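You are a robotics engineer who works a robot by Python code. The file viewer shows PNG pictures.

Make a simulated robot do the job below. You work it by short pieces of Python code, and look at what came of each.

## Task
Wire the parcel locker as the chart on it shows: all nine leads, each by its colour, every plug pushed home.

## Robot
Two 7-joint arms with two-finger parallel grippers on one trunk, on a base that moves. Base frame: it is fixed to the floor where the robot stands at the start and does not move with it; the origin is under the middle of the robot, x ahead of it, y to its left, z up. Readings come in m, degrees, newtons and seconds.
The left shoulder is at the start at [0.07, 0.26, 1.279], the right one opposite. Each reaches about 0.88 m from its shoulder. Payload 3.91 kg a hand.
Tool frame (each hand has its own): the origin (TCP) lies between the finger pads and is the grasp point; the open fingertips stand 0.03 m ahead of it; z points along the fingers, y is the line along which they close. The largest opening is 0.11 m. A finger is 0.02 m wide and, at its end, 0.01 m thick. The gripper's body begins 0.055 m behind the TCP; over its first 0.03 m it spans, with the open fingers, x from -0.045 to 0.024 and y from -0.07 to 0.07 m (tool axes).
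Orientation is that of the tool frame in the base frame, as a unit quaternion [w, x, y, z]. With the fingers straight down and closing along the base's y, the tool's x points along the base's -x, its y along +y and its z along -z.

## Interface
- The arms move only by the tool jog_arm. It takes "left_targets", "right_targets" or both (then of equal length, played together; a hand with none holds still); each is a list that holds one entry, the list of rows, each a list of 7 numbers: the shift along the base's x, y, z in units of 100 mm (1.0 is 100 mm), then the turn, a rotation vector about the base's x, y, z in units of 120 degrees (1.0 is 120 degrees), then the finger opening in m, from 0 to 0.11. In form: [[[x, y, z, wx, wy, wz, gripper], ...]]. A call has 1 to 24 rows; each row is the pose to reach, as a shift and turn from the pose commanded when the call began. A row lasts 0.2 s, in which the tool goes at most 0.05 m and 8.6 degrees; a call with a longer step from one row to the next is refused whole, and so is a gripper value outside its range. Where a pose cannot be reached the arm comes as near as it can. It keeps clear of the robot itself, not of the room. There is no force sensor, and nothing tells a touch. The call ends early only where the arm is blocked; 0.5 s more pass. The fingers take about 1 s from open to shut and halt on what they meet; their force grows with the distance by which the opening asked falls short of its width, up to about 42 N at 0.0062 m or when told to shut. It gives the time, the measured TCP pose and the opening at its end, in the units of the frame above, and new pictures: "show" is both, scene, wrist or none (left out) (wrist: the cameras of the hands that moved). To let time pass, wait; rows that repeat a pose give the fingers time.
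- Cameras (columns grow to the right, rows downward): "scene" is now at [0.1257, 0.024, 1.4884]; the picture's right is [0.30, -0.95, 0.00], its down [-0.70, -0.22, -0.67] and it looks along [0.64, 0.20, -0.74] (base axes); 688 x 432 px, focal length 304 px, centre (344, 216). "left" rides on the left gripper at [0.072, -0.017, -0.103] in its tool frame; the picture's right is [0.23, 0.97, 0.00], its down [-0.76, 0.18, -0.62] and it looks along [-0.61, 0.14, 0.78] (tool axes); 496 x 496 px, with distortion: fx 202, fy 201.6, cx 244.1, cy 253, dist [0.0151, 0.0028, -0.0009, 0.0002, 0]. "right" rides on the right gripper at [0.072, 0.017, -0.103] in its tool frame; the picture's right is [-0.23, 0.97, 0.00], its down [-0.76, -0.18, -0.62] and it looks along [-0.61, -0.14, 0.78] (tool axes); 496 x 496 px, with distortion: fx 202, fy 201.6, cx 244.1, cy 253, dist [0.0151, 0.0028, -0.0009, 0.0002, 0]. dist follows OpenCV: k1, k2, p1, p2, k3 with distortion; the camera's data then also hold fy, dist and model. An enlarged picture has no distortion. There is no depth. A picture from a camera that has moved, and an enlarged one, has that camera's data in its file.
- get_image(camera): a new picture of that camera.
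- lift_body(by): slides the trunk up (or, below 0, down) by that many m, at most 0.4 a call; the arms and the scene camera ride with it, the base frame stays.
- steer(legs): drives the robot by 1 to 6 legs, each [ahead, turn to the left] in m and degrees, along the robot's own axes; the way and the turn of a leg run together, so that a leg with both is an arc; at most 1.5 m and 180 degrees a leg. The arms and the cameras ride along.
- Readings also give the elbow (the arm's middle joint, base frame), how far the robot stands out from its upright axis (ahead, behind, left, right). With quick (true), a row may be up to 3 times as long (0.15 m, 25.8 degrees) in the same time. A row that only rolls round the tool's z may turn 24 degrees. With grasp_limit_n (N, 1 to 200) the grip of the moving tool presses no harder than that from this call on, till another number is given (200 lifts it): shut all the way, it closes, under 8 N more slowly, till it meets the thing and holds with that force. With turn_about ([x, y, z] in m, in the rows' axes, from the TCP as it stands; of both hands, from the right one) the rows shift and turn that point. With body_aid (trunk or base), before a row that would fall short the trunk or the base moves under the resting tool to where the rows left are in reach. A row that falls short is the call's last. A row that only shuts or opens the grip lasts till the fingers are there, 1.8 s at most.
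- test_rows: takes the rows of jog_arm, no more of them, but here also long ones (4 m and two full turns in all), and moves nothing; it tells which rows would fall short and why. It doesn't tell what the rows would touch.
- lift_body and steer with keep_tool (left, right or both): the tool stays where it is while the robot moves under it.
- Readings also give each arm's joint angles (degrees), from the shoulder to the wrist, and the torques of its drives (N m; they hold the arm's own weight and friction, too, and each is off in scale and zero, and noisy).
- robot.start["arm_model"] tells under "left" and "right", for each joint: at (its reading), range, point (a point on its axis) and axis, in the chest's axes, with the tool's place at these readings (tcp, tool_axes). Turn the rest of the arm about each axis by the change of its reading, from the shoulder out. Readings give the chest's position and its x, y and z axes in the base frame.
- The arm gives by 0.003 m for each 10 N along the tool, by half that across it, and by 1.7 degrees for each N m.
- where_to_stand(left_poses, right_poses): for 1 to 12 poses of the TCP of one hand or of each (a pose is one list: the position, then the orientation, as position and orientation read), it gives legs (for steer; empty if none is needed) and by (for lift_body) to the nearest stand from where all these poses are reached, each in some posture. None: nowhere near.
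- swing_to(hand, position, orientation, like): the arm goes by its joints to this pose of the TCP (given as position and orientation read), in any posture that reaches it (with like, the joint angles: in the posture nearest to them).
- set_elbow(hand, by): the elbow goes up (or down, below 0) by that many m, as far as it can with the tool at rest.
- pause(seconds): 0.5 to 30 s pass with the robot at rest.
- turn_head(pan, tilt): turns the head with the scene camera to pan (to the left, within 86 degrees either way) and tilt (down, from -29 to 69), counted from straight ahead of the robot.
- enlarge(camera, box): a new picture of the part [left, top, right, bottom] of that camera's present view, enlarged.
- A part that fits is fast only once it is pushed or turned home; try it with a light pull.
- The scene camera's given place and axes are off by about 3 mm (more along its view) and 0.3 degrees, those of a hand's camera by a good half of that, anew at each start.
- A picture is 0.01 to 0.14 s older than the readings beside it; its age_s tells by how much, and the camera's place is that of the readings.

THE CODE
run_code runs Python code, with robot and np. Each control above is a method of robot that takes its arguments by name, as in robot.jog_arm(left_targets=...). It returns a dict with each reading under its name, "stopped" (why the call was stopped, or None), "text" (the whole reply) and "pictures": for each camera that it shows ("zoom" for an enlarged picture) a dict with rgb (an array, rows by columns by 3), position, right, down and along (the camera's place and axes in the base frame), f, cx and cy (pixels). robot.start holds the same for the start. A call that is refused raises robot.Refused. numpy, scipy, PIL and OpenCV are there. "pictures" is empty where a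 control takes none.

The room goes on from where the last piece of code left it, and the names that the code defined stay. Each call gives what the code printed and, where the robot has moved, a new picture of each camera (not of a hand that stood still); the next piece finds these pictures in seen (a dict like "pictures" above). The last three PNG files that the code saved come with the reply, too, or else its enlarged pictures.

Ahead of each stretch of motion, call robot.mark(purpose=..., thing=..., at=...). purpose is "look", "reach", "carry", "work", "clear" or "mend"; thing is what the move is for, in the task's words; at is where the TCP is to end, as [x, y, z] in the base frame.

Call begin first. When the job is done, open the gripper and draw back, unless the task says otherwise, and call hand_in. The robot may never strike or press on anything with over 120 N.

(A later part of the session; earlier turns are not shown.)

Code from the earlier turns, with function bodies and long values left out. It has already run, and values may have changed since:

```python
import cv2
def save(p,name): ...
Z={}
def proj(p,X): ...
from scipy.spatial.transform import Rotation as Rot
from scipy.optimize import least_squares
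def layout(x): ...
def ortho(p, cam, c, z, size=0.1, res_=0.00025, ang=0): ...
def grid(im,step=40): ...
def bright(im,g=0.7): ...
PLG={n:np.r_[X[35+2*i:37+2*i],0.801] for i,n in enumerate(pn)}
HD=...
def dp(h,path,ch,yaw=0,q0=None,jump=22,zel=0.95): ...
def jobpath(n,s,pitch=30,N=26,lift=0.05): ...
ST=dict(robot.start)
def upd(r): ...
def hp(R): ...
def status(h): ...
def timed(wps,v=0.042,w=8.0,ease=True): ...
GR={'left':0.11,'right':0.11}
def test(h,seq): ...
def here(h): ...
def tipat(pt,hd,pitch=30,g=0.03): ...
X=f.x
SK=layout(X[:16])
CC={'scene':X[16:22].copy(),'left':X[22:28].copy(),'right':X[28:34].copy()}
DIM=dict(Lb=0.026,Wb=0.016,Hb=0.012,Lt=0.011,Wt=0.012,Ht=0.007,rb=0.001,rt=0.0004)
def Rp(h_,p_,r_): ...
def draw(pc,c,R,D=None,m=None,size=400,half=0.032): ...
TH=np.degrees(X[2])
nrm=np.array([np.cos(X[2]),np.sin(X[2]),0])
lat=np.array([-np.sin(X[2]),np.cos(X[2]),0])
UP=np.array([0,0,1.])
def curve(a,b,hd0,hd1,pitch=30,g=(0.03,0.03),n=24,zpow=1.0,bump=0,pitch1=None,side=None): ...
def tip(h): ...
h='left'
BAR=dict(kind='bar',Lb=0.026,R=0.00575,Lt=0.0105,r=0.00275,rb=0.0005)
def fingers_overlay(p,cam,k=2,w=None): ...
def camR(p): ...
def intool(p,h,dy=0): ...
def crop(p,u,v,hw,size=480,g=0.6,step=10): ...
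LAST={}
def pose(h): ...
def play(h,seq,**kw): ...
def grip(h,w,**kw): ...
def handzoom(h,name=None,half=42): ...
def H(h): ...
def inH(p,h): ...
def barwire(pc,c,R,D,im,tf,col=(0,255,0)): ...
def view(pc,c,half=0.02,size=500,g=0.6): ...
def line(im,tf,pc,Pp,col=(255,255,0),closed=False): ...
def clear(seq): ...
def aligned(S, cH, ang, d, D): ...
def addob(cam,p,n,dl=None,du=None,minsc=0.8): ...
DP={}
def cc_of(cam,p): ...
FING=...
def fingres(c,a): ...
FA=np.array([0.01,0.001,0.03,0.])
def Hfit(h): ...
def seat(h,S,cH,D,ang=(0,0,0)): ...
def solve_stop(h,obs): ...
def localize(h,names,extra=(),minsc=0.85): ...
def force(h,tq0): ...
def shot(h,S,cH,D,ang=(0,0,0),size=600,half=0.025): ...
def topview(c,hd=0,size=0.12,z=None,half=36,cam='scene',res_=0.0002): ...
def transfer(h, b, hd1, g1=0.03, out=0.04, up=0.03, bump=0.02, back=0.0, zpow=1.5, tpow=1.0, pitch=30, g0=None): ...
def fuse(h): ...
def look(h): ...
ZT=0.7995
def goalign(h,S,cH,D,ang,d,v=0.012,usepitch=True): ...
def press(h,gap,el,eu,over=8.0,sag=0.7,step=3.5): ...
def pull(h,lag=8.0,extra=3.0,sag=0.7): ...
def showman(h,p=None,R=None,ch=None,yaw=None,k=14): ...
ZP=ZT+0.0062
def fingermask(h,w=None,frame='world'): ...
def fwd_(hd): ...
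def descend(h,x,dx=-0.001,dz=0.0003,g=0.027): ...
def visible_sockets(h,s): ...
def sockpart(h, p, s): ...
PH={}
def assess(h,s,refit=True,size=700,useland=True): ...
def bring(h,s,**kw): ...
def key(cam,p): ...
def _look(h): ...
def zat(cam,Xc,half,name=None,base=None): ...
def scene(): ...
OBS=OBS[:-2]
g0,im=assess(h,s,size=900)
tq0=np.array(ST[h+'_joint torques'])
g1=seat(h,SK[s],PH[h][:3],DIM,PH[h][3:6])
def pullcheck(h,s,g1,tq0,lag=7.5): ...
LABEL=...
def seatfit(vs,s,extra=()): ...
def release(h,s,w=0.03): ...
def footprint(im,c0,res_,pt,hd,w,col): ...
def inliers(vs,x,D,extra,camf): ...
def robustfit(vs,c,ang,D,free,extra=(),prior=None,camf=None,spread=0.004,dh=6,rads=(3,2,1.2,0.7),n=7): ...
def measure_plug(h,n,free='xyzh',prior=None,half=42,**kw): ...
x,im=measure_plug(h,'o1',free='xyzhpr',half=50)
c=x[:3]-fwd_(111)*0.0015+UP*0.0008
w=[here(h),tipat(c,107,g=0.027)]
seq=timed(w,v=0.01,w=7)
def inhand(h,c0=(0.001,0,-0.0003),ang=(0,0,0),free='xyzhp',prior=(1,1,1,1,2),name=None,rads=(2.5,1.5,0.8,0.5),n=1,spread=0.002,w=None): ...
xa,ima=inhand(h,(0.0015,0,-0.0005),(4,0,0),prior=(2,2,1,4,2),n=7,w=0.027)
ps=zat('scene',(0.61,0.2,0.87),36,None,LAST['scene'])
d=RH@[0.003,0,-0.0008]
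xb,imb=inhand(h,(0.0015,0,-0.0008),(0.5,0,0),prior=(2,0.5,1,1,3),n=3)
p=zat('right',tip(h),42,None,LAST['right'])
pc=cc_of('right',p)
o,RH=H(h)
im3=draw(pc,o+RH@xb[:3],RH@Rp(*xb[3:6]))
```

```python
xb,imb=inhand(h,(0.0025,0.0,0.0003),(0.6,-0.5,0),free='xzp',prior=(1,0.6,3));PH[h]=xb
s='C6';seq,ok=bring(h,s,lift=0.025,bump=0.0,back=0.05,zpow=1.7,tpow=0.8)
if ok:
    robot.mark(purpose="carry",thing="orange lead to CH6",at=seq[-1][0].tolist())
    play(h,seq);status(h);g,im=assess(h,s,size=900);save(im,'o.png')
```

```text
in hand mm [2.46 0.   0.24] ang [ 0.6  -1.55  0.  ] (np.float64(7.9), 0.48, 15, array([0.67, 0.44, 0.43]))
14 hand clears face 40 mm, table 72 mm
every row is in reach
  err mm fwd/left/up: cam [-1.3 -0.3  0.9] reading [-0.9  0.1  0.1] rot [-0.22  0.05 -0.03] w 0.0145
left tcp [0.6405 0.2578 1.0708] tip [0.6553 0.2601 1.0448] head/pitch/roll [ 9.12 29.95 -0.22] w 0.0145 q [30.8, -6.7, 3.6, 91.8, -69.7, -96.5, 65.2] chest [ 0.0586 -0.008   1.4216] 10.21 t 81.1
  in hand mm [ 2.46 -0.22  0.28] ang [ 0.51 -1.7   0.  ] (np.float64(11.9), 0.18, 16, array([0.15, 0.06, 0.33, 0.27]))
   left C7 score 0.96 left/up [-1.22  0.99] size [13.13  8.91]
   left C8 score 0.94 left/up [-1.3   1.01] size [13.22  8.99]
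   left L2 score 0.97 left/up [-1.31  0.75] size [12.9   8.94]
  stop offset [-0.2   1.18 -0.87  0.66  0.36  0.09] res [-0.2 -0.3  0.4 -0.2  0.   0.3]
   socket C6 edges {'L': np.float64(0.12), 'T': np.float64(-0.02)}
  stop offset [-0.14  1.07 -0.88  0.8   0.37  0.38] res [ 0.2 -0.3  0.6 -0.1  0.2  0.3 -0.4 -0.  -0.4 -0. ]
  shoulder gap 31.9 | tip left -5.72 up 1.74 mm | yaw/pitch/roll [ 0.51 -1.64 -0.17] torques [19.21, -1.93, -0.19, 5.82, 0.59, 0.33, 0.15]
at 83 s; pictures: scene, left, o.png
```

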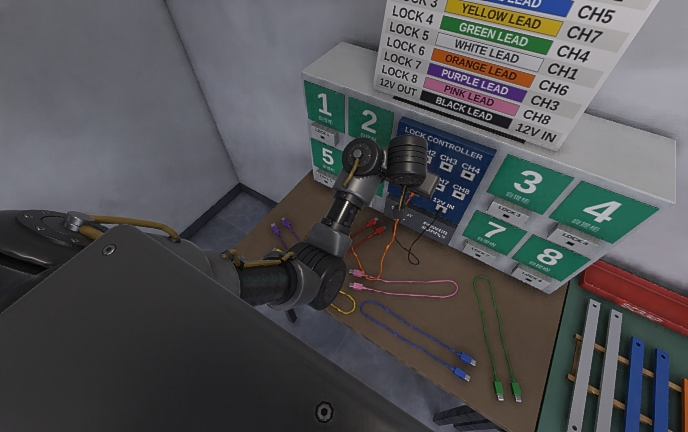

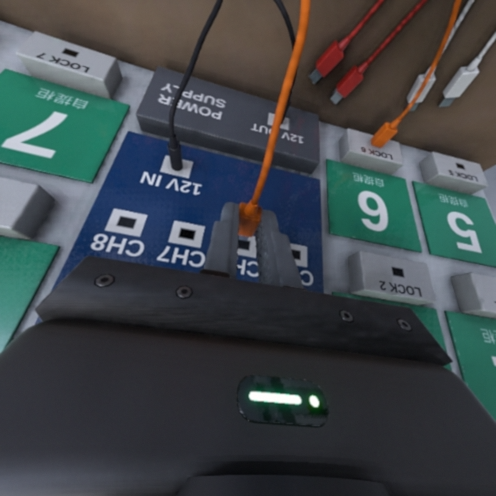

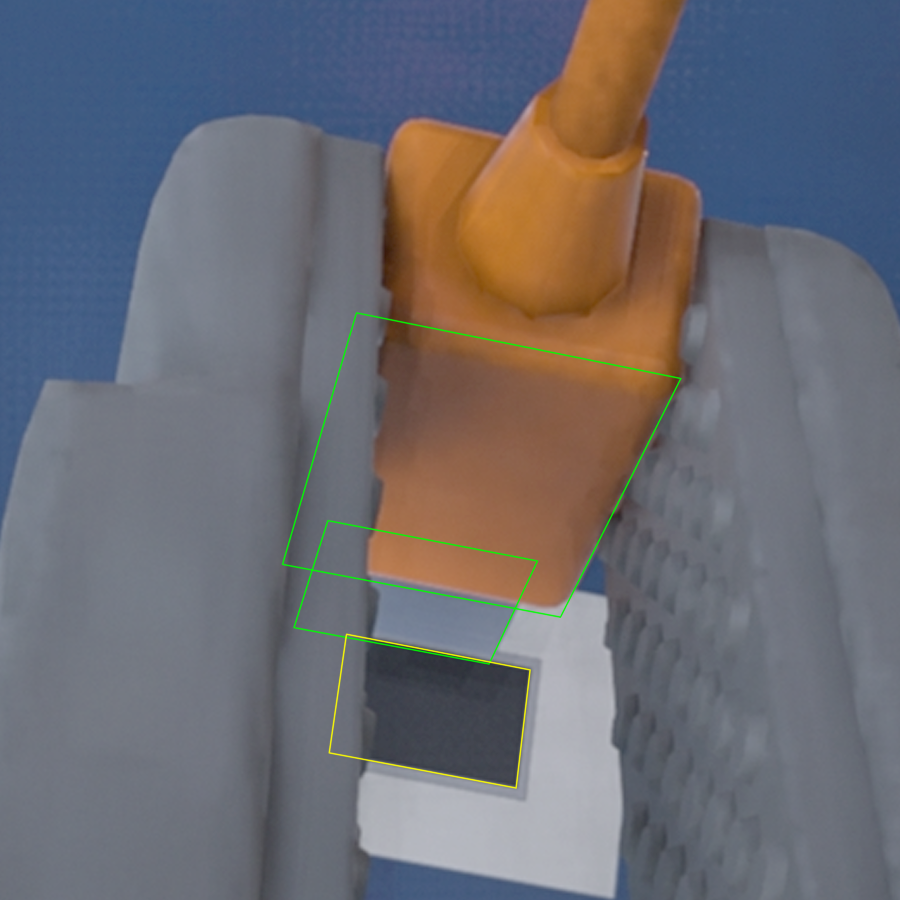

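```python
def insert(h,s,colour,over=8.5):
    global tq0,g0,g1
    ang=np.array(PH[h][3:6]);ang[1]*=0.7;ang[0]*=0.7
    robot.mark(purpose="work",thing=f"{colour} plug into {LABEL[s]}",at=aligned(SK[s],PH[h][:3],ang,0,DIM)[0].tolist())
    goalign(h,SK[s]+UP*0.0004,PH[h][:3],DIM,ang,DIM['Lt']+0.005)
    g0,im=assess(h,s,size=700)
    if abs(g0[1])>0.002 or abs(g0[2])>0.0025 or g0[0]<DIM['Lt']+0.002: save(im,'o.png');print('not lined up');return False
    tq0=np.array(ST[h+'_joint torques']);press(h,*g0,over=over,sag=0.6)
    x,imh=inhand(h,PH[h][:3],PH[h][3:6],free='yzhp',prior=(0.3,1,0.3,2))
    localize(h,visible_sockets(h,s));g1=seat(h,SK[s],PH[h][:3],DIM,PH[h][3:6]);print('force',force(h,tq0))
    save(np.hstack([im,shot(h,SK[s],PH[h][:3],DIM,PH[h][3:6],size=700)]),'o.png')
    return g1[0]<0.0006
print(insert(h,s,'orange'))
```

```text
err mm fwd/left/up: cam [ 0.8 -0.3 -0.6] reading [ 1.3 -0.9 -0.3] rot [ 0.18 -0.13  0.47] w 0.0145
  in hand mm [ 2.46 -0.17  0.25] ang [ 0.49 -1.41  0.  ] (np.float64(11.6), 0.21, 16, array([0.13, 0.07, 0.28, 0.3 ]))
   left C7 score 0.96 left/up [0.66 0.27] size [13.12  8.94]
   left C8 score 0.95 left/up [0.61 0.25] size [13.21  8.98]
   left L2 score 0.97 left/up [1.25 0.28] size [12.99  8.97]
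  stop offset [ 0.44 -0.62 -0.41 -0.25  0.07 -0.36] res [ 0.2 -0.  -0.2 -0.  -0.2 -0.1]
   socket C6 edges {'L': np.float64(-0.02), 'T': np.float64(-0.02)}
  stop offset [ 0.43 -0.6  -0.4  -0.28  0.06 -0.41] res [ 0.2 -0.1 -0.2 -0.  -0.2 -0.1  0.   0.1  0.   0.1]
  shoulder gap 15.7 | tip left 0.13 up -0.86 mm | yaw/pitch/roll [ 0.57 -0.34  0.16] torques [19.16, -2.58, 0.43, 6.34, 0.49, 0.3, 0.07]
  moved fwd/left/up [16.   0.2  1.4] asked (24.2, np.float64(-0.13), 0.26) w 0.0145 
  in hand mm [ 2.46 -0.17  0.27] ang [ 0.48 -1.92  0.  ] (np.float64(6.0), 0.04, 10, array([0.3 , 0.06, 0.3 , 0.42]))
   left C7 score 0.95 left/up [0.17 0.48] size [13.17  8.95]
   left C8 score 0.95 left/up [0.22 0.57] size [13.24  8.99]
   left L2 score 0.97 left/up [0.2  0.01] size [12.94  8.97]
  stop offset [-0.06 -0.15 -0.32  1.06  0.24 -0.58] res [-0.  -0.3  0.1 -0.3 -0.1  0.6]
  shoulder gap 0.0 | tip left 0.11 up 0.31 mm | yaw/pitch/roll [0.4  0.35 0.19] torques [28.31, 0.0, 2.99, 7.99, 1.87, 1.3, 0.08]
force [25.7  2.3 -1.3]
True
at 86 s; pictures: scene, right, left, o.png
```

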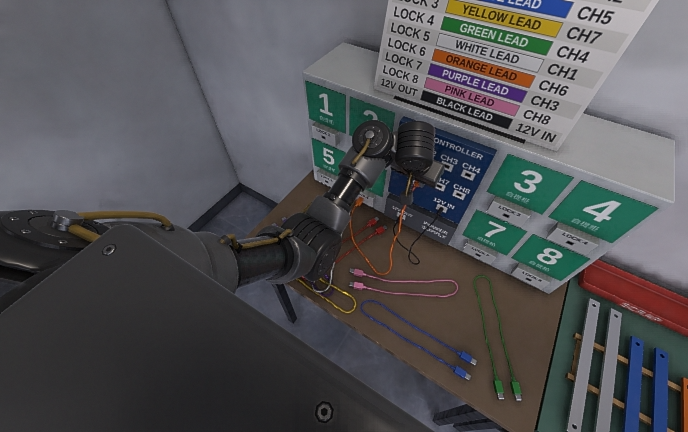

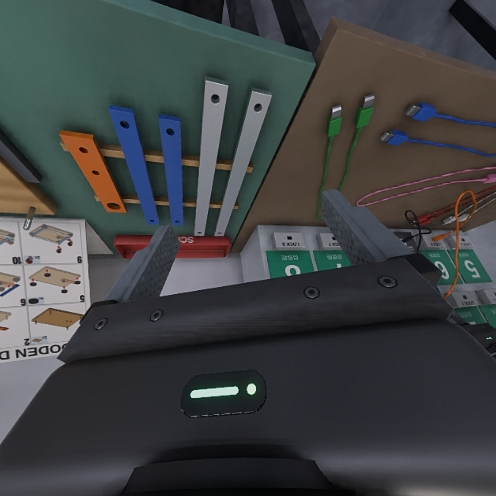

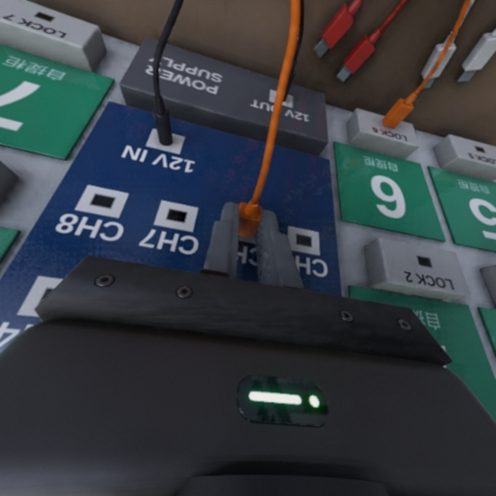

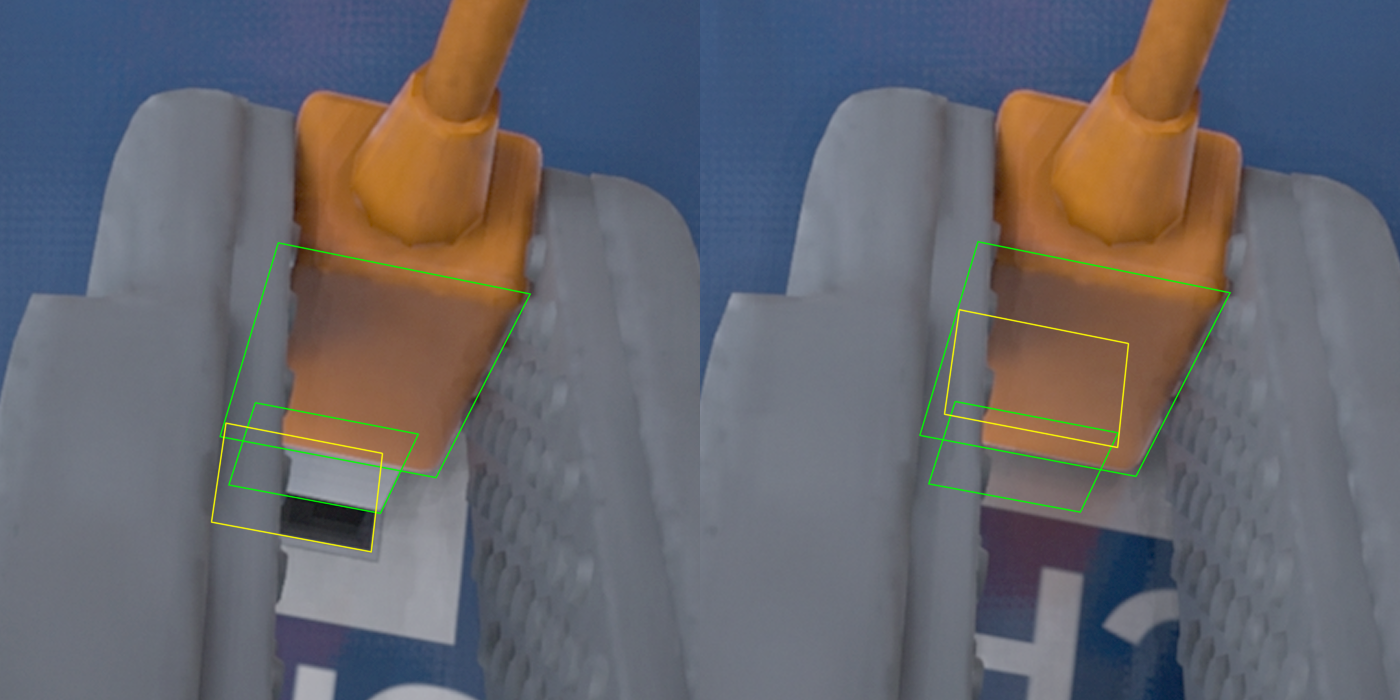

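```python
def pullcheck(h,s,g1,tq0,lag=8.0,extra=3.0):
    robot.mark(purpose="work",thing="light pull on the plug in "+LABEL[s],at=(pose(h)[0]-0.001*nrm).tolist())
    pull(h,lag,extra,sag=0.6);localize(h,visible_sockets(h,s));g2=seat(h,SK[s],PH[h][:3],DIM,PH[h][3:6]);F=force(h,tq0);print('force',F)
    return g2[0]-g1[0]<0.0013 and g2[0]<0.0012
def scene_plug(n,c=None,hd=None,**kw):
    c=PLG[n] if c is None else np.r_[c[:2],ZP];hd=HD[n] if hd is None else hd
    p=zat('scene',c,24,None,LAST['scene']);x,im,q=robustfit([('scene',p)],np.r_[c[:2],ZP],[hd,0,0],DIM,'xyh',n=13,**kw)
    print('  ',n,x[:4],q);PLG[n]=x[:3].copy();HD[n]=x[3];return im
ok=pullcheck(h,s,g1,tq0,8.3,2.7);print(ok)
if ok:
    p=release(h,s);scene();ims=[scene_plug('pk1'),scene_plug('pk2')]
    save(np.hstack([cv2.resize(bright(p['rgb']),(400,400))]+ims),'o.png');save(bright(zat('scene',(0.55,0.2,0.8),80,None,LAST['scene'])['rgb']),'f.png')
```

```text
moved fwd/left/up [-0.5  0.2 -0.2] asked (-11.0, 0, 0.6) w 0.0145 
   left C7 score 0.95 left/up [0.16 0.32] size [13.21  8.96]
   left C8 score 0.94 left/up [0.01 0.33] size [13.24  9.01]
   left L2 score 0.97 left/up [0.57 0.22] size [12.97  8.97]
  stop offset [ 0.28 -0.13 -0.42  0.15  0.13 -0.15] res [-0.2 -0.2  0.2 -0.1 -0.1  0.1]
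  shoulder gap 0.1 | tip left 0.10 up 0.42 mm | yaw/pitch/roll [ 0.32 -0.2   0.01] torques [21.29, -1.74, 1.17, 7.04, 0.63, 0.13, 0.19]
force [2.9 1.4 1.6]
True
  w 0.0297 t 87.1
   left C7 score 0.95 left/up [-0.05  0.65] size [13.19  8.97]
   left C8 score 0.94 left/up [-0.16  0.63] size [13.31  9.01]
   left L2 score 0.97 left/up [0.3  0.57] size [12.94  8.98]
  stop offset [ 0.22  0.06 -0.71  0.08  0.17 -0.1 ] res [-0.1 -0.2  0.2 -0.  -0.1  0. ]
   pk1 [  0.4857   0.2785   0.8057 116.5822] (np.float64(22.2), 0.45, 29, array([0.11, 0.09, 0.85]))
   pk2 [  0.4551   0.252    0.8057 120.3368] (np.float64(21.6), 0.39, 28, array([0.1, 0.1, 0.6]))
at 87 s; pictures: scene, right, left, o.png, f.png
```

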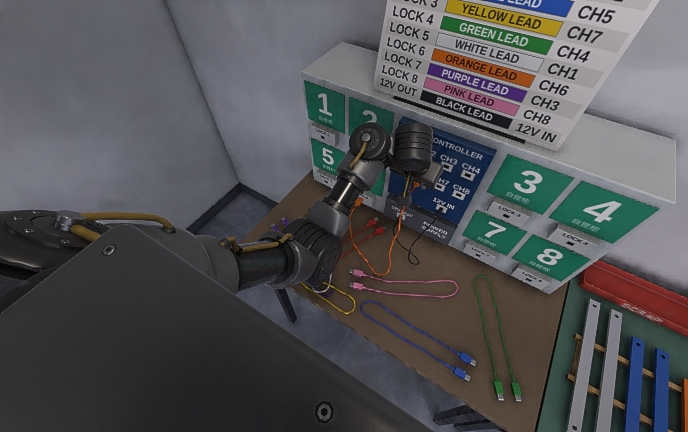

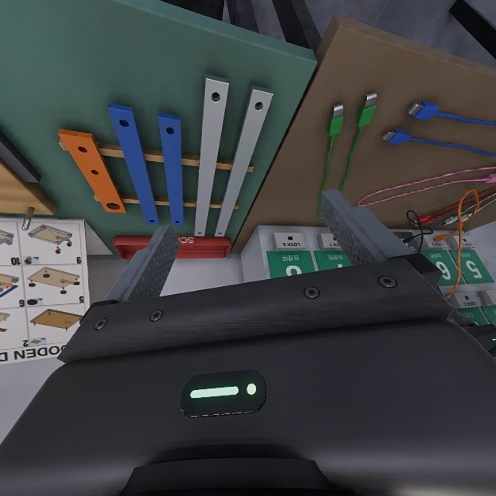

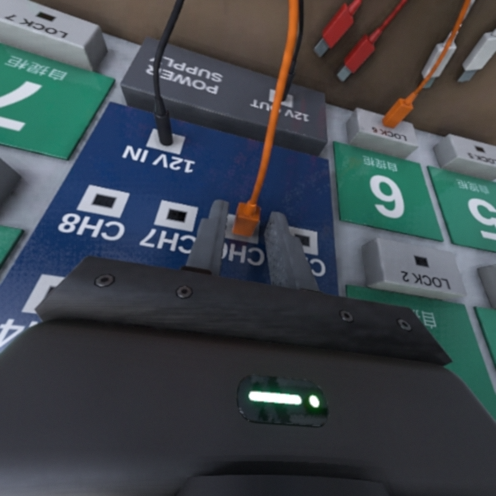

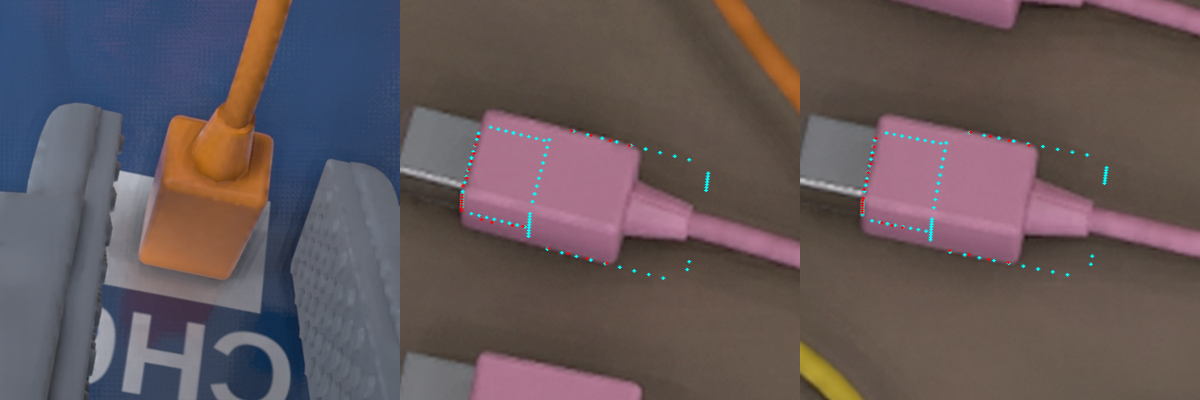

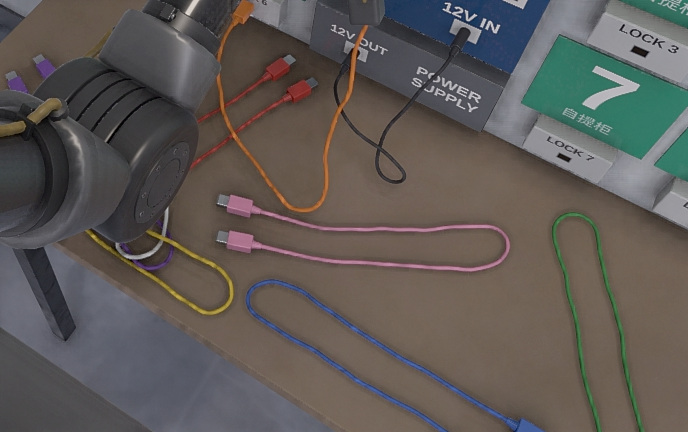

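```python
def blobinit(cam,p,c,rad=0.02):
    pc=cc_of(cam,p);im=ortho(p,cam,c,ZP+0.003,size=0.08,res_=0.0004);lab=cv2.cvtColor((im/255.).astype(np.float32),cv2.COLOR_RGB2Lab)
    bg=np.median(lab.reshape(-1,3),0);d=np.linalg.norm((lab-bg)*[0.55,1,1],axis=2);grey=(np.hypot(lab[...,1],lab[...,2])<8)&(lab[...,0]<bg[0]+22)
    m=((d>13)&~grey&(im.sum(2)>0)).astype(np.uint8);m=cv2.morphologyEx(m,cv2.MORPH_OPEN,cv2.getStructuringElement(cv2.MORPH_ELLIPSE,(29,29)))
    n,l,st,ce=cv2.connectedComponentsWithStats(m)
    if n<2: return np.array(c)
    k=1+np.argmin(np.linalg.norm(ce[1:]-99.5,axis=1));q=np.array([c[0]-(ce[k][1]-99.5)*0.0004,c[1]-(ce[k][0]-99.5)*0.0004,ZP+0.003])
    v=q-pc['position'];return q+v*(-0.003/v[2])
def scene_plug(n,c=None,hd=None,**kw):
    c=PLG[n] if c is None else np.r_[c[:2],ZP];hd=HD[n] if hd is None else hd
    p=zat('scene',c,24,None,LAST['scene']);c=blobinit('scene',p,c);x,im,q=robustfit([('scene',p)],np.r_[c[:2],ZP],[hd,0,0],DIM,'xyh',n=7,spread=0.002,dh=10,**kw)
    print('  ',n,x[:4],q);PLG[n]=x[:3].copy();HD[n]=x[3];return im
ims=[scene_plug('pk1',PLG['pk1']+fwd_(117)*0.01),scene_plug('pk2',PLG['pk2']+fwd_(117)*0.01),scene_plug('bl1'),scene_plug('bl2')];save(np.hstack(ims),'o.png')
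def evaljob(h,n,k,yw,z=1.423,xy=(0.058,-0.007),pitch=30):
    v,i,tr=dp(h,jobpath(n,k,pitch,N=20,lift=0.04),np.array([*xy,z]),yw,jump=26);return v,tr
for n in('pk1','pk2'):
    for k in('C8','L8'):
        print(n,k,' '.join(f"{yw}:{evaljob('left',n,k,yw)[0]:.0f}/{evaljob('right',n,k,yw)[0]:.0f}" for yw in(10,16,22,28,34)))
```

```text
pk1 [  0.4809   0.2885   0.8057 115.859 ] (np.float64(46.0), 0.41, 54, array([0.05, 0.05, 0.25]))
   pk2 [  0.4495   0.2618   0.8057 119.2555] (np.float64(46.7), 0.36, 55, array([0.05, 0.05, 0.23]))
   bl1 [  0.4844  -0.0581   0.8057 -81.4571] (np.float64(43.6), 0.59, 58, array([0.06, 0.04, 0.24]))
   bl2 [  0.4448  -0.064    0.8057 -81.5782] (np.float64(44.0), 0.64, 57, array([0.06, 0.05, 0.22]))
pk1 C8 10:6/-1 16:10/-1 22:14/11 28:6/14 34:-1/11
pk1 L8 10:-1/-1 16:-1/-1 22:-1/11 28:-1/22 34:-1/32
pk2 C8 10:2/-1 16:4/8 22:9/16 28:7/14 34:-1/11
pk2 L8 10:-1/-1 16:-1/8 22:-1/19 28:-1/28 34:-1/36
at 87 s; pictures: o.png
```

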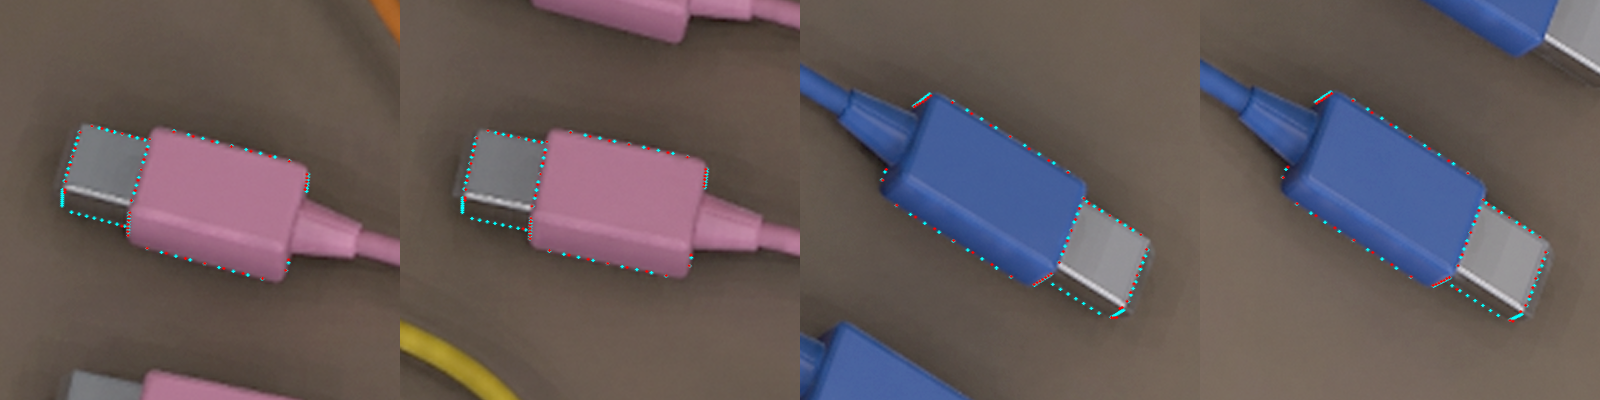

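```python
hov=np.array([0.53,0.40,1.0])
w=transfer(h,hov,0,g1=0.03,out=0.06,up=0.01,bump=0.0,zpow=1.3);seq=timed(w);t_=test(h,seq);print(t_)
if 'every row' in t_:
    robot.mark(purpose="clear",thing="orange plug in CH6",at=seq[-1][0].tolist())
    play(h,seq);status(h)
    robot.mark(purpose="reach",thing="pink lead",at=tipat(PLG['pk1'],HD['pk1'])[0].tolist())
    upd(robot.turn_head(pan=-2,tilt=54))
    r=upd(robot.steer(legs=[[0,16]]));look('left');look('right');status('left');status('right');print(ST['right_elbow'])
    h='right';pre=PLG['pk1']+UP*0.034
    w=[here(h)]+curve(tip(h),pre,hp(pose(h)[1])[0],HD['pk1'],g=(0.11,0.03),zpow=2.0,side=-0.04*nrm)
    w2=[tipat(PLG['pk1'],HD['pk1']),tipat(pre,HD['pk1'])]+curve(pre,SK['L8']-0.06*nrm,HD['pk1'],TH,bump=0.03)+[tipat(SK['L8']-0.005*nrm,TH)]
    print(clear(timed(w)),test(h,timed(w)),test(h,timed(w+w2)))
    showman(h,*tipat(pre,HD['pk1'])[:2],k=8)
```

```text
every row is in reach
  err mm fwd/left/up: cam [ 0.1 -0.7 -1.7] reading [ 0.2 -0.5 -2.1] rot [-0.35  0.01 -0.29] w 0.0297
left tcp [0.5151 0.3993 1.0242] tip [0.5301 0.399  0.9983] head/pitch/roll [-0.29 29.99 -0.34] w 0.0297 q [12.4, -10.6, 20.3, 113.3, 13.9, -95.8, -45.2] chest [ 0.0592 -0.0065  1.422 ] 10.21 t 90.4
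left tcp [0.3853 0.5094 1.025 ] tip [0.3998 0.5134 0.999 ] head/pitch/roll [15.93 29.96 -0.26] w 0.0297 q [12.0, -7.8, 15.3, 112.9, 24.3, -96.0, -49.9] chest [ 0.0593 -0.0069  1.4215] 26.28 t 94.0
right tcp [ 0.5676 -0.2242  1.0193] tip [ 0.5769 -0.2125  0.9933] head/pitch/roll [51.25 29.99  0.29] w 0.1098 q [6.2, 84.2, -46.8, 126.0, -24.7, -26.3, 80.3] chest [ 0.0593 -0.0069  1.4215] 26.28 t 94.0
[0.4281, -0.5311, 1.3634]
hand clears face 117 mm, table 94 mm every row is in reach every row is in reach
   [ 21. -23.   5.  57. -25. -74. -62.] m [0.] elb [ 0.312 -0.012  1.106]
   [ 25. -16.  -4.  51. -45. -66. -37.] m [7.] elb [ 0.352 -0.033  1.106]
   [ 30. -10. -19.  47. -55. -53. -16.] m [13.] elb [ 0.395 -0.048  1.116]
   [ 36.  -5. -39.  46. -57. -38.   1.] m [18.] elb [ 0.432 -0.056  1.134]
   [ 43.  -1. -61.  47. -55. -22.  17.] m [22.] elb [ 0.464 -0.058  1.158]
   [ 52.   1. -85.  51. -47.  -8.  35.] m [24.] elb [ 0.493 -0.054  1.189]
   [  61.   -0. -111.   55.  -32.    4.   56.] m [23.] elb [ 0.516 -0.038  1.23 ]
   [  72.   -8. -146.   59.   -4.   11.   86.] m [1.] elb [0.516 0.007 1.282]
at 94 s; pictures: scene, right, left
```

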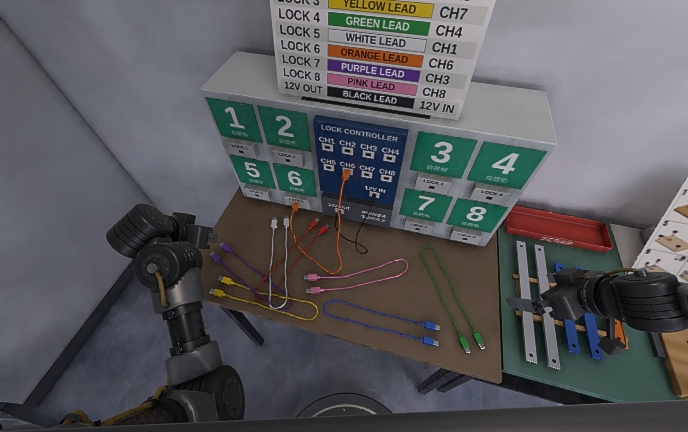

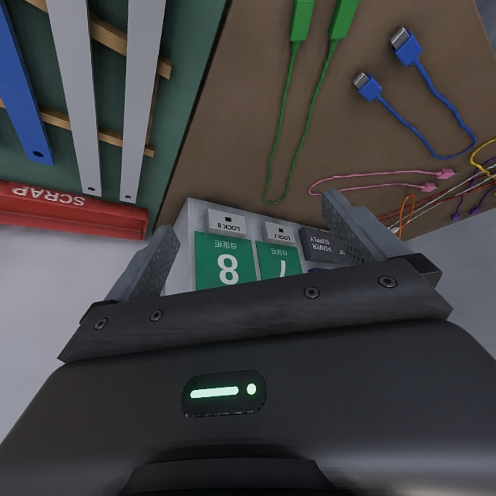

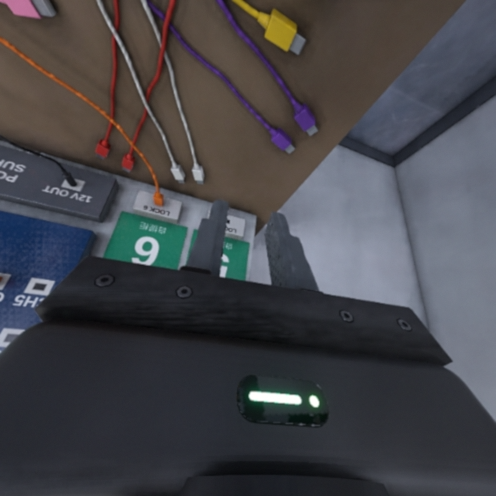

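```python
scene();ims=[]
def seatview(s,half=24,cam='scene',size=400):
    p=zat(cam,SK[s]-nrm*0.012,half,None,LAST[cam]);pc=cc_of(cam,p);c=SK[s]-nrm*DIM['Lb']/2;im,tf=view(pc,SK[s]-nrm*0.008,0.024,size,0.7)
    if s in('IN','OUT'): barwire(pc,c,Rp(TH,0,0),BAR,im,tf)
    else: line(im,tf,pc,[SK[s]+lat*a*0.008+UP*0.0061-nrm*b for a,b in((1,0),(-1,0),(-1,0.0258),(1,0.0258))],(0,255,0),True)
    cv2.putText(im,s,(5,20),0,0.7,(255,255,0),2);return im
def scene_localize(names):
    obs=[]
    for n in names:
        p=zat('scene',SK[n],24,None,LAST['scene']);uv=addob('scene',p,n,minsc=0.85)
        if uv is not None: obs.append((p,SK[n],uv))
    solve_stop('scene',obs)
scene_localize(['L1','L5','C1','C8','L4','L8'])
save(np.hstack([seatview(s) for s in('OUT','IN','L6','C6')]),'o.png')
localize('right',['L7','L8'])
t,R=pose('right');ims=[]
for sg in(1,-1):
    Pt=t+R@[0.0,sg*0.056,0.03];p=zat('right',Pt,42,'rf%d'%sg,LAST['right']);pc=intool(p,'right')
    q=proj(pc,np.array([[0.0098,sg*0.056,0.0299],[-0.0098,sg*0.056,0.0299]]));print(sg,q);ims.append(crop(p,*q.mean(0),90,720,step=20))
save(np.hstack(ims),'f.png')
```

```text
scene L1 score 0.96 left/up [ 0.25 -0.58] size [13.06  9.04]
   scene L5 score 0.95 left/up [ 0.28 -0.63] size [13.08  9.08]
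   scene C1 score 0.94 left/up [ 0.09 -0.56] size [13.23  9.09]
   scene C8 score 0.94 left/up [ 0.   -0.61] size [13.04  9.16]
   scene L4 score 0.96 left/up [-0.16 -0.56] size [12.98  8.97]
   scene L8 score 0.96 left/up [-0.16 -0.65] size [12.99  9.05]
  stop offset [ 0.27  0.1   0.17 -0.02 -0.08 -0.02] res [-0.  -0.1  0.1  0.3 -0.  -0.2  0.1 -0.2 -0.   0.  -0.1  0.1]
   right L7 score 0.97 left/up [ 0.75 -0.27] size [13.04  8.99]
   right L8 score 0.97 left/up [ 0.9  -0.77] size [13.02  9.03]
  stop offset [ 0.34 -0.51  0.31 -0.48 -0.43  0.23] res [ 0.4 -0.9 -0.6  1.2]
1 [[246.5136 159.4743]
 [246.1792 308.8339]]
-1 [[210.6614 176.2581]
 [275.4127 296.9466]]
at 94 s; pictures: o.png, f.png
```

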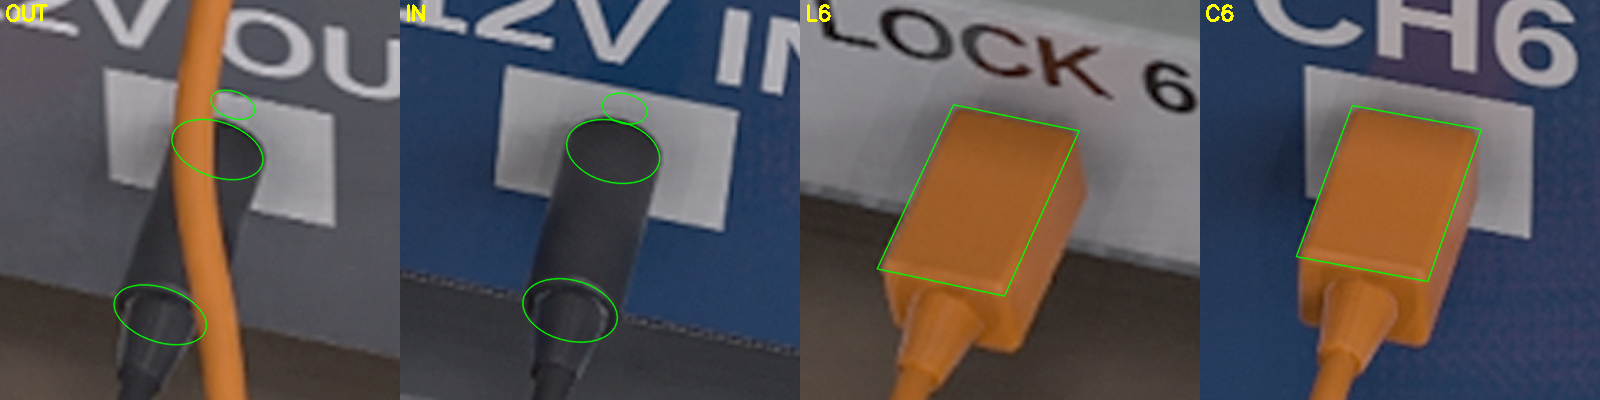

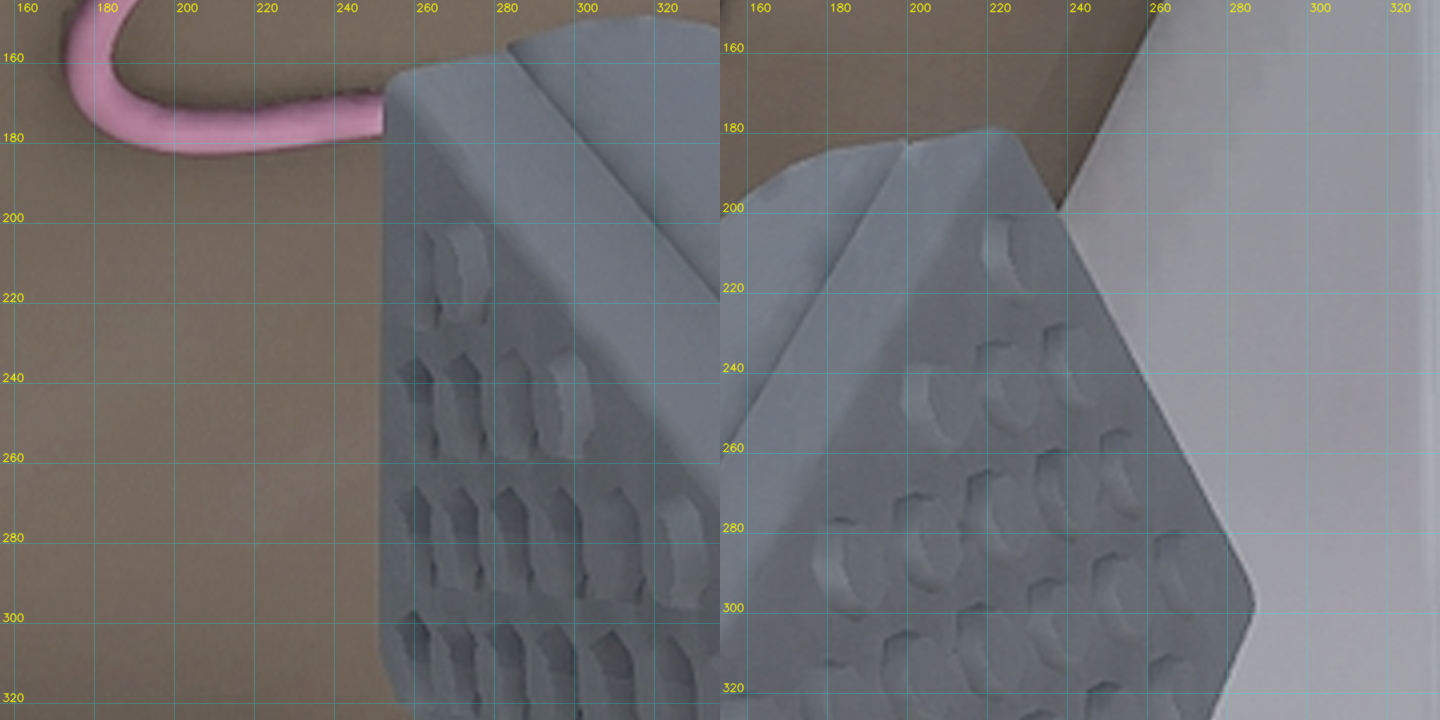

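```python
FING+=[('right',Z['rf1'],0.1098,(0.01,1),253,163),('right',Z['rf1'],0.1098,(-0.01,1),251.5,311),('right',Z['rf-1'],0.1098,(0.01,-1),225,178.5),('right',Z['rf-1'],0.1098,(-0.01,-1),287,297)]
def BA(verbose=True):
    global X,SK,CC,TH,nrm,lat,FA
    ks=list(dict.fromkeys(key(o[0],o[1]) for o in OBS));ki={k:i for i,k in enumerate(ks)};cams=['scene','left','right']
    idx=np.array([ki[key(o[0],o[1])] for o in OBS]);ci=np.array([cams.index(o[0]) for o in OBS]);names=[o[2] for o in OBS]
    Pos=np.array([o[1]['position'] for o in OBS]);Rm=np.array([camR(o[1]) for o in OBS]);F=np.array([o[1]['f'] for o in OBS]);xy=np.array([[(o[3]-o[1]['cx'])/o[1]['f'],(o[4]-o[1]['cy'])/o[1]['f']] for o in OBS])
    def rs(x):
        S_=layout(x[:16]);c=x[16:34].reshape(3,6);d=x[38:].reshape(-1,6)
        Pp=Pos+np.einsum('nij,nj->ni',Rm,c[ci,:3])+d[idx,:3];Rr=Rot.from_rotvec(d[idx,3:]).as_matrix()@Rm@Rot.from_rotvec(c[ci,3:]).as_matrix()
        v=np.einsum('nji,nj->ni',Rr,np.array([S_[n] for n in names])-Pp);sig=np.hypot(0.25/F,0.00007/v[:,2])
        return np.r_[((v[:,:2]/v[:,2:]-xy)/sig[:,None]).ravel(),c[0]/[.003,.003,.005,.005,.005,.005],(c[1:]/[.0018,.0018,.003,.003,.003,.003]).ravel(),(d/[.0006,.0006,.0005,.0007,.0007,.0007]).ravel(),fingres(c,x[34:38]),x[7]/0.0002,x[15]/0.0002]
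    x0=np.r_[X[:34],FA,np.concatenate([DP.get(k,np.zeros(6)) for k in ks])]
    f=least_squares(lambda y:rs(x0+y*1e-3),np.zeros(len(x0)),loss='soft_l1',max_nfev=12);xx=x0+f.x*1e-3;X=X.copy();X[:34]=xx[:34];FA=xx[34:38]
    for k,i in ki.items(): DP[k]=xx[38+6*i:44+6*i]
    SK=layout(X[:16]);CC={c:X[16+6*i:22+6*i].copy() for i,c in enumerate(cams)};TH=np.degrees(X[2]);nrm=np.array([np.cos(X[2]),np.sin(X[2]),0]);lat=np.array([-nrm[1],nrm[0],0])
    if verbose:
        print('rms',np.std(f.fun[:2*len(OBS)]).round(2),'TH',round(TH,2),'fingers',FA*1000);print(X[:16]*1000);print(X[16:34].reshape(3,6)*1000)
        for o,r_ in zip(OBS,f.fun[:2*len(OBS)].reshape(-1,2)):
            if abs(r_).max()>2.5: print('outlier',o[0],o[2],r_)
f=BA();print(fingres(X[16:34].reshape(3,6),FA).round(1))
ims=[scene_plug('pk1'),scene_plug('pk2')]
h='right';pre=PLG['pk1']+UP*0.034
w=[here(h)]+curve(tip(h),pre,hp(pose(h)[1])[0],HD['pk1'],g=(0.11,0.03),zpow=2.0,side=-0.04*nrm);seq=timed(w)
robot.mark(purpose="reach",thing="pink lead, first plug",at=tipat(PLG['pk1'],HD['pk1'])[0].tolist())
play(h,seq);status(h)
x,im=measure_plug(h,'pk1');save(np.hstack([im,cv2.resize(fingers_overlay(handzoom(h),h,1),(400,400))]),'o.png')
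```

```text
rms 0.29 TH 9.1 fingers [ 9.8086  1.0718 29.9389  0.0222]
[ 704.685   248.0855  158.9104  851.8009 1042.1391  195.3507  335.5489   -0.1258 1114.3404 1044.2297   52.0695  -52.073   971.2111   52.1724  860.8502
    0.093 ]
[[ 1.0391 -2.2365  1.2738  5.8192 -2.0464  6.1748]
 [-1.7385  0.2785  2.0903  2.536  -2.1464  0.726 ]
 [-1.0857 -0.464  -1.9713  0.5769  1.4054 -1.1298]]
outlier left OUT [-3.045  -0.7527]
[ 0.1 -1.1 -0.2 -0.1 -0.3  0.5  0.3 -0.2  0.1  3.2 -0.5  0.  -0.1  0.1  0.1  0.1 -0.3 -0.6  0.1 -0.1 -0.4  0.1 -0.1  0.1]
   pk1 [  0.481    0.2887   0.8057 115.8275] (np.float64(45.8), 0.34, 54, array([0.05, 0.05, 0.25]))
   pk2 [  0.4496   0.262    0.8057 119.2013] (np.float64(47.3), 0.33, 54, array([0.04, 0.04, 0.22]))
  err mm fwd/left/up: cam [-1.9 -0.3 -0.2] reading [-1.1  0.1  0. ] rot [-0.29 -0.11  0.06] w 0.0303
right tcp [0.4886 0.2735 0.8655] tip [0.4822 0.2871 0.8395] head/pitch/roll [115.88  30.11  -0.29] w 0.0303 q [46.4, 0.2, -69.9, 48.8, -52.0, -16.2, 23.8] chest [ 0.0582 -0.0065  1.4227] 26.24 t 97.5
   pk1 at [0.4806 0.2882 0.8048] shift mm [-0.4 -0.5 -0.9] ang [115.9   0.    0. ] (np.float64(47.8), 0.21, 56, array([0.13, 0.38, 0.28, 0.14]))
at 98 s; pictures: scene, right, o.png
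```

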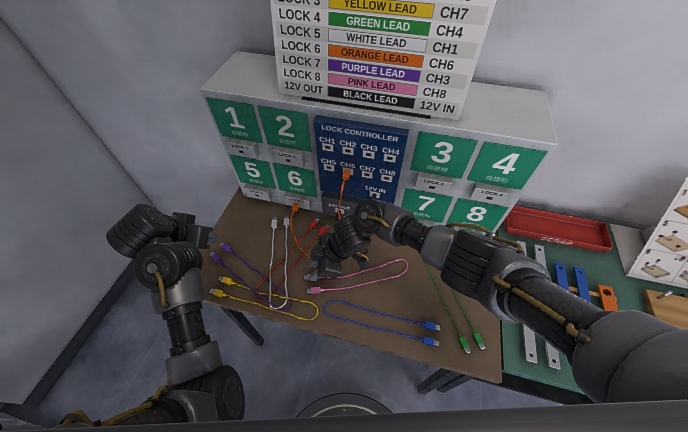

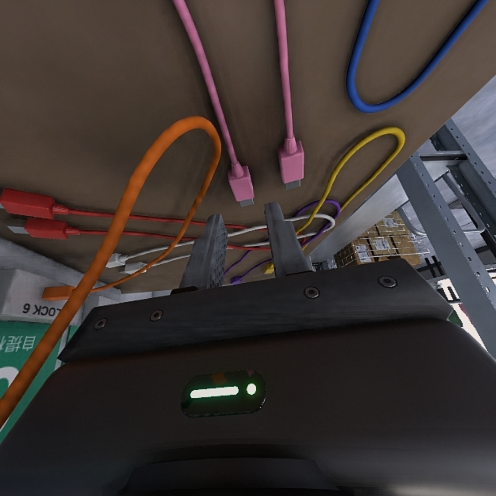

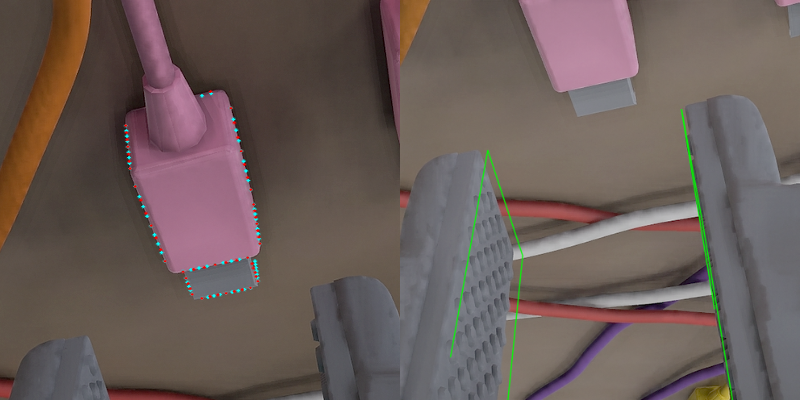

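```python
def footview(h,x,w,dx=-0.001,z=None,half=90,size=0.1):
    z=ZT+0.0025 if z is None else z;p=zat(h,x[:3],half,None,LAST[h]);res_=size/600;im=bright(ortho(p,h,x[:3],z,size=size,res_=res_,ang=x[3]))
    for s_ in(1,-1):
        q=np.array([[300-s_*(w/2+b)/res_,300-(a+dx)/res_] for a,b in((-0.0115,0.0005),(0.0,0.0005),(0.0,0.011),(-0.0115,0.011))]);cv2.polylines(im,[np.round(q).astype(np.int32)],True,(0,255,0),1,cv2.LINE_AA)
    return grid(im,int(round(0.01/res_)))
im=footview(h,x,0.024);scene();ps,tv=topview(PLG['pk1'],HD['pk1'],size=0.12,z=ZT+0.003)
save(np.hstack([im,tv]),'o.png')
```

```text
at 98 s; pictures: o.png
```

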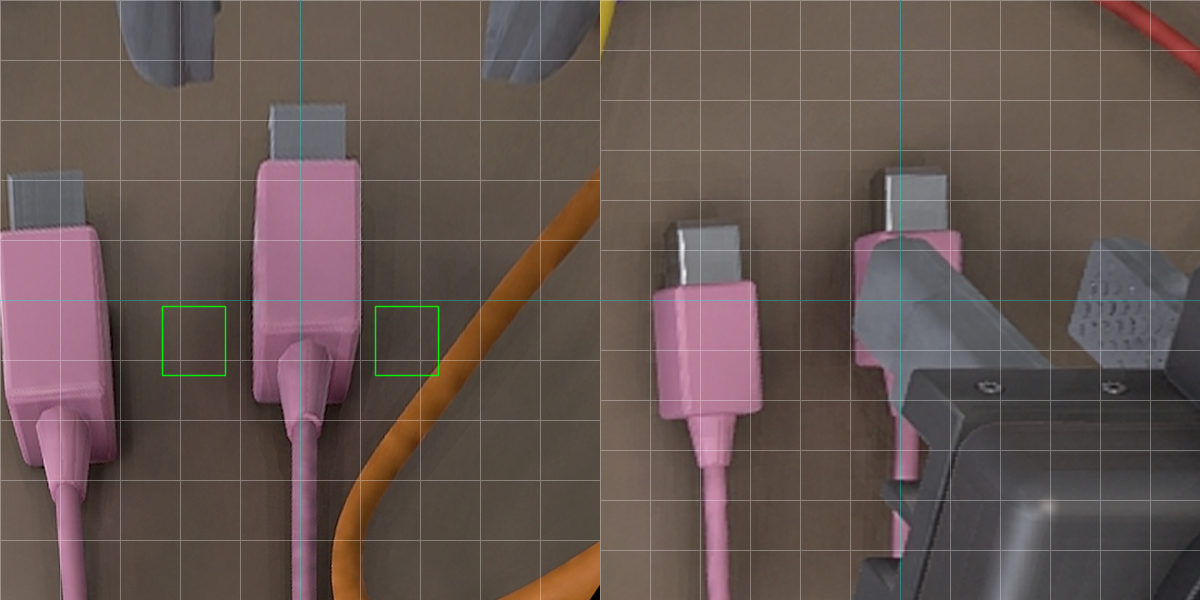

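```python
def pick(h,x,g=0.026,dx=-0.0015,dz=0.0006):
    descend(h,x,dx=dx,dz=dz,g=g);xa,ima=inhand(h,(-dx,0,-dz),n=5,prior=(2,2,1,2,2),w=g)
    if abs(xa[1])>0.003 or abs(xa[0])>0.0045 or abs(xa[2])>0.0025 or abs(xa[3])>6: save(ima,'o.png');print('check before closing');return False
    grip(h,0.0);xb,imb=inhand(h,(xa[0],0,xa[2]),(0,xa[4],0),free='yzhp',prior=(0.4,1,0.6,3));PH[h]=xb
    save(np.hstack([ima,imb]),'g.png');return 0.0135<ST[h+'_gripper_width']<0.0158
s='L8'
if pick(h,x,g=0.024):
    seq,ok=bring(h,s,lift=0.035,bump=0.025,back=0.06,tpow=1.0)
    if ok:
        robot.mark(purpose="carry",thing="pink lead to LOCK 8",at=seq[-1][0].tolist())
        play(h,seq);status(h);g,im=assess(h,s,size=800);save(im,'o.png')
```

```text
err mm fwd/left/up: cam [ 2.9 -0.9  0.7] reading [ 3.2 -0.9  1.1] rot [ 0.38  0.21 -0.03] w 0.0246
  in hand mm [-0.04 -0.04 -0.47] ang [-0.09  0.07  0.  ] (np.float64(45.0), 0.19, 52, array([0.41, 0.06, 0.24, 0.15, 0.35]))
  w 0.0149 t 99.9
  in hand mm [-0.04  0.14  0.44] ang [-0.26  0.49  0.  ] (np.float64(15.7), 0.17, 20, array([0.06, 0.14, 0.2 , 0.45]))
16 hand clears face 49 mm, table 79 mm
every row is in reach
  err mm fwd/left/up: cam [-1.6  2.6 -1.7] reading [-1.7  2.7 -1.5] rot [0.16 0.03 0.13] w 0.0149
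right tcp [ 0.6951 -0.0846  0.8761] tip [ 0.7098 -0.0821  0.8501] head/pitch/roll [ 9.24 29.97  0.16] w 0.0149 q [19.0, 36.9, -39.5, 87.2, -28.1, -57.6, 86.1] chest [ 0.0584 -0.0063  1.4225] 26.24 t 103.5
  in hand mm [-0.04  0.21  0.42] ang [0.18 0.83 0.  ] (np.float64(15.8), 0.17, 21, array([0.05, 0.13, 0.2 , 0.44]))
   right L7 score 0.96 left/up [0.95 0.01] size [13.06  9.07]
  stop offset [ 0.39 -0.64 -0.12 -0.11  0.01 -0.21] res [-0.1 -0. ]
   socket L8 edges {'T': np.float64(0.18), 'B': np.float64(0.04)}
  shoulder gap 34.0 | tip left 8.20 up -1.95 mm | yaw/pitch/roll [0.31 0.87 0.15] torques [12.16, 8.4, 6.73, 3.21, 0.91, -0.18, 0.16]
at 104 s; pictures: scene, right, g.png, o.png
```

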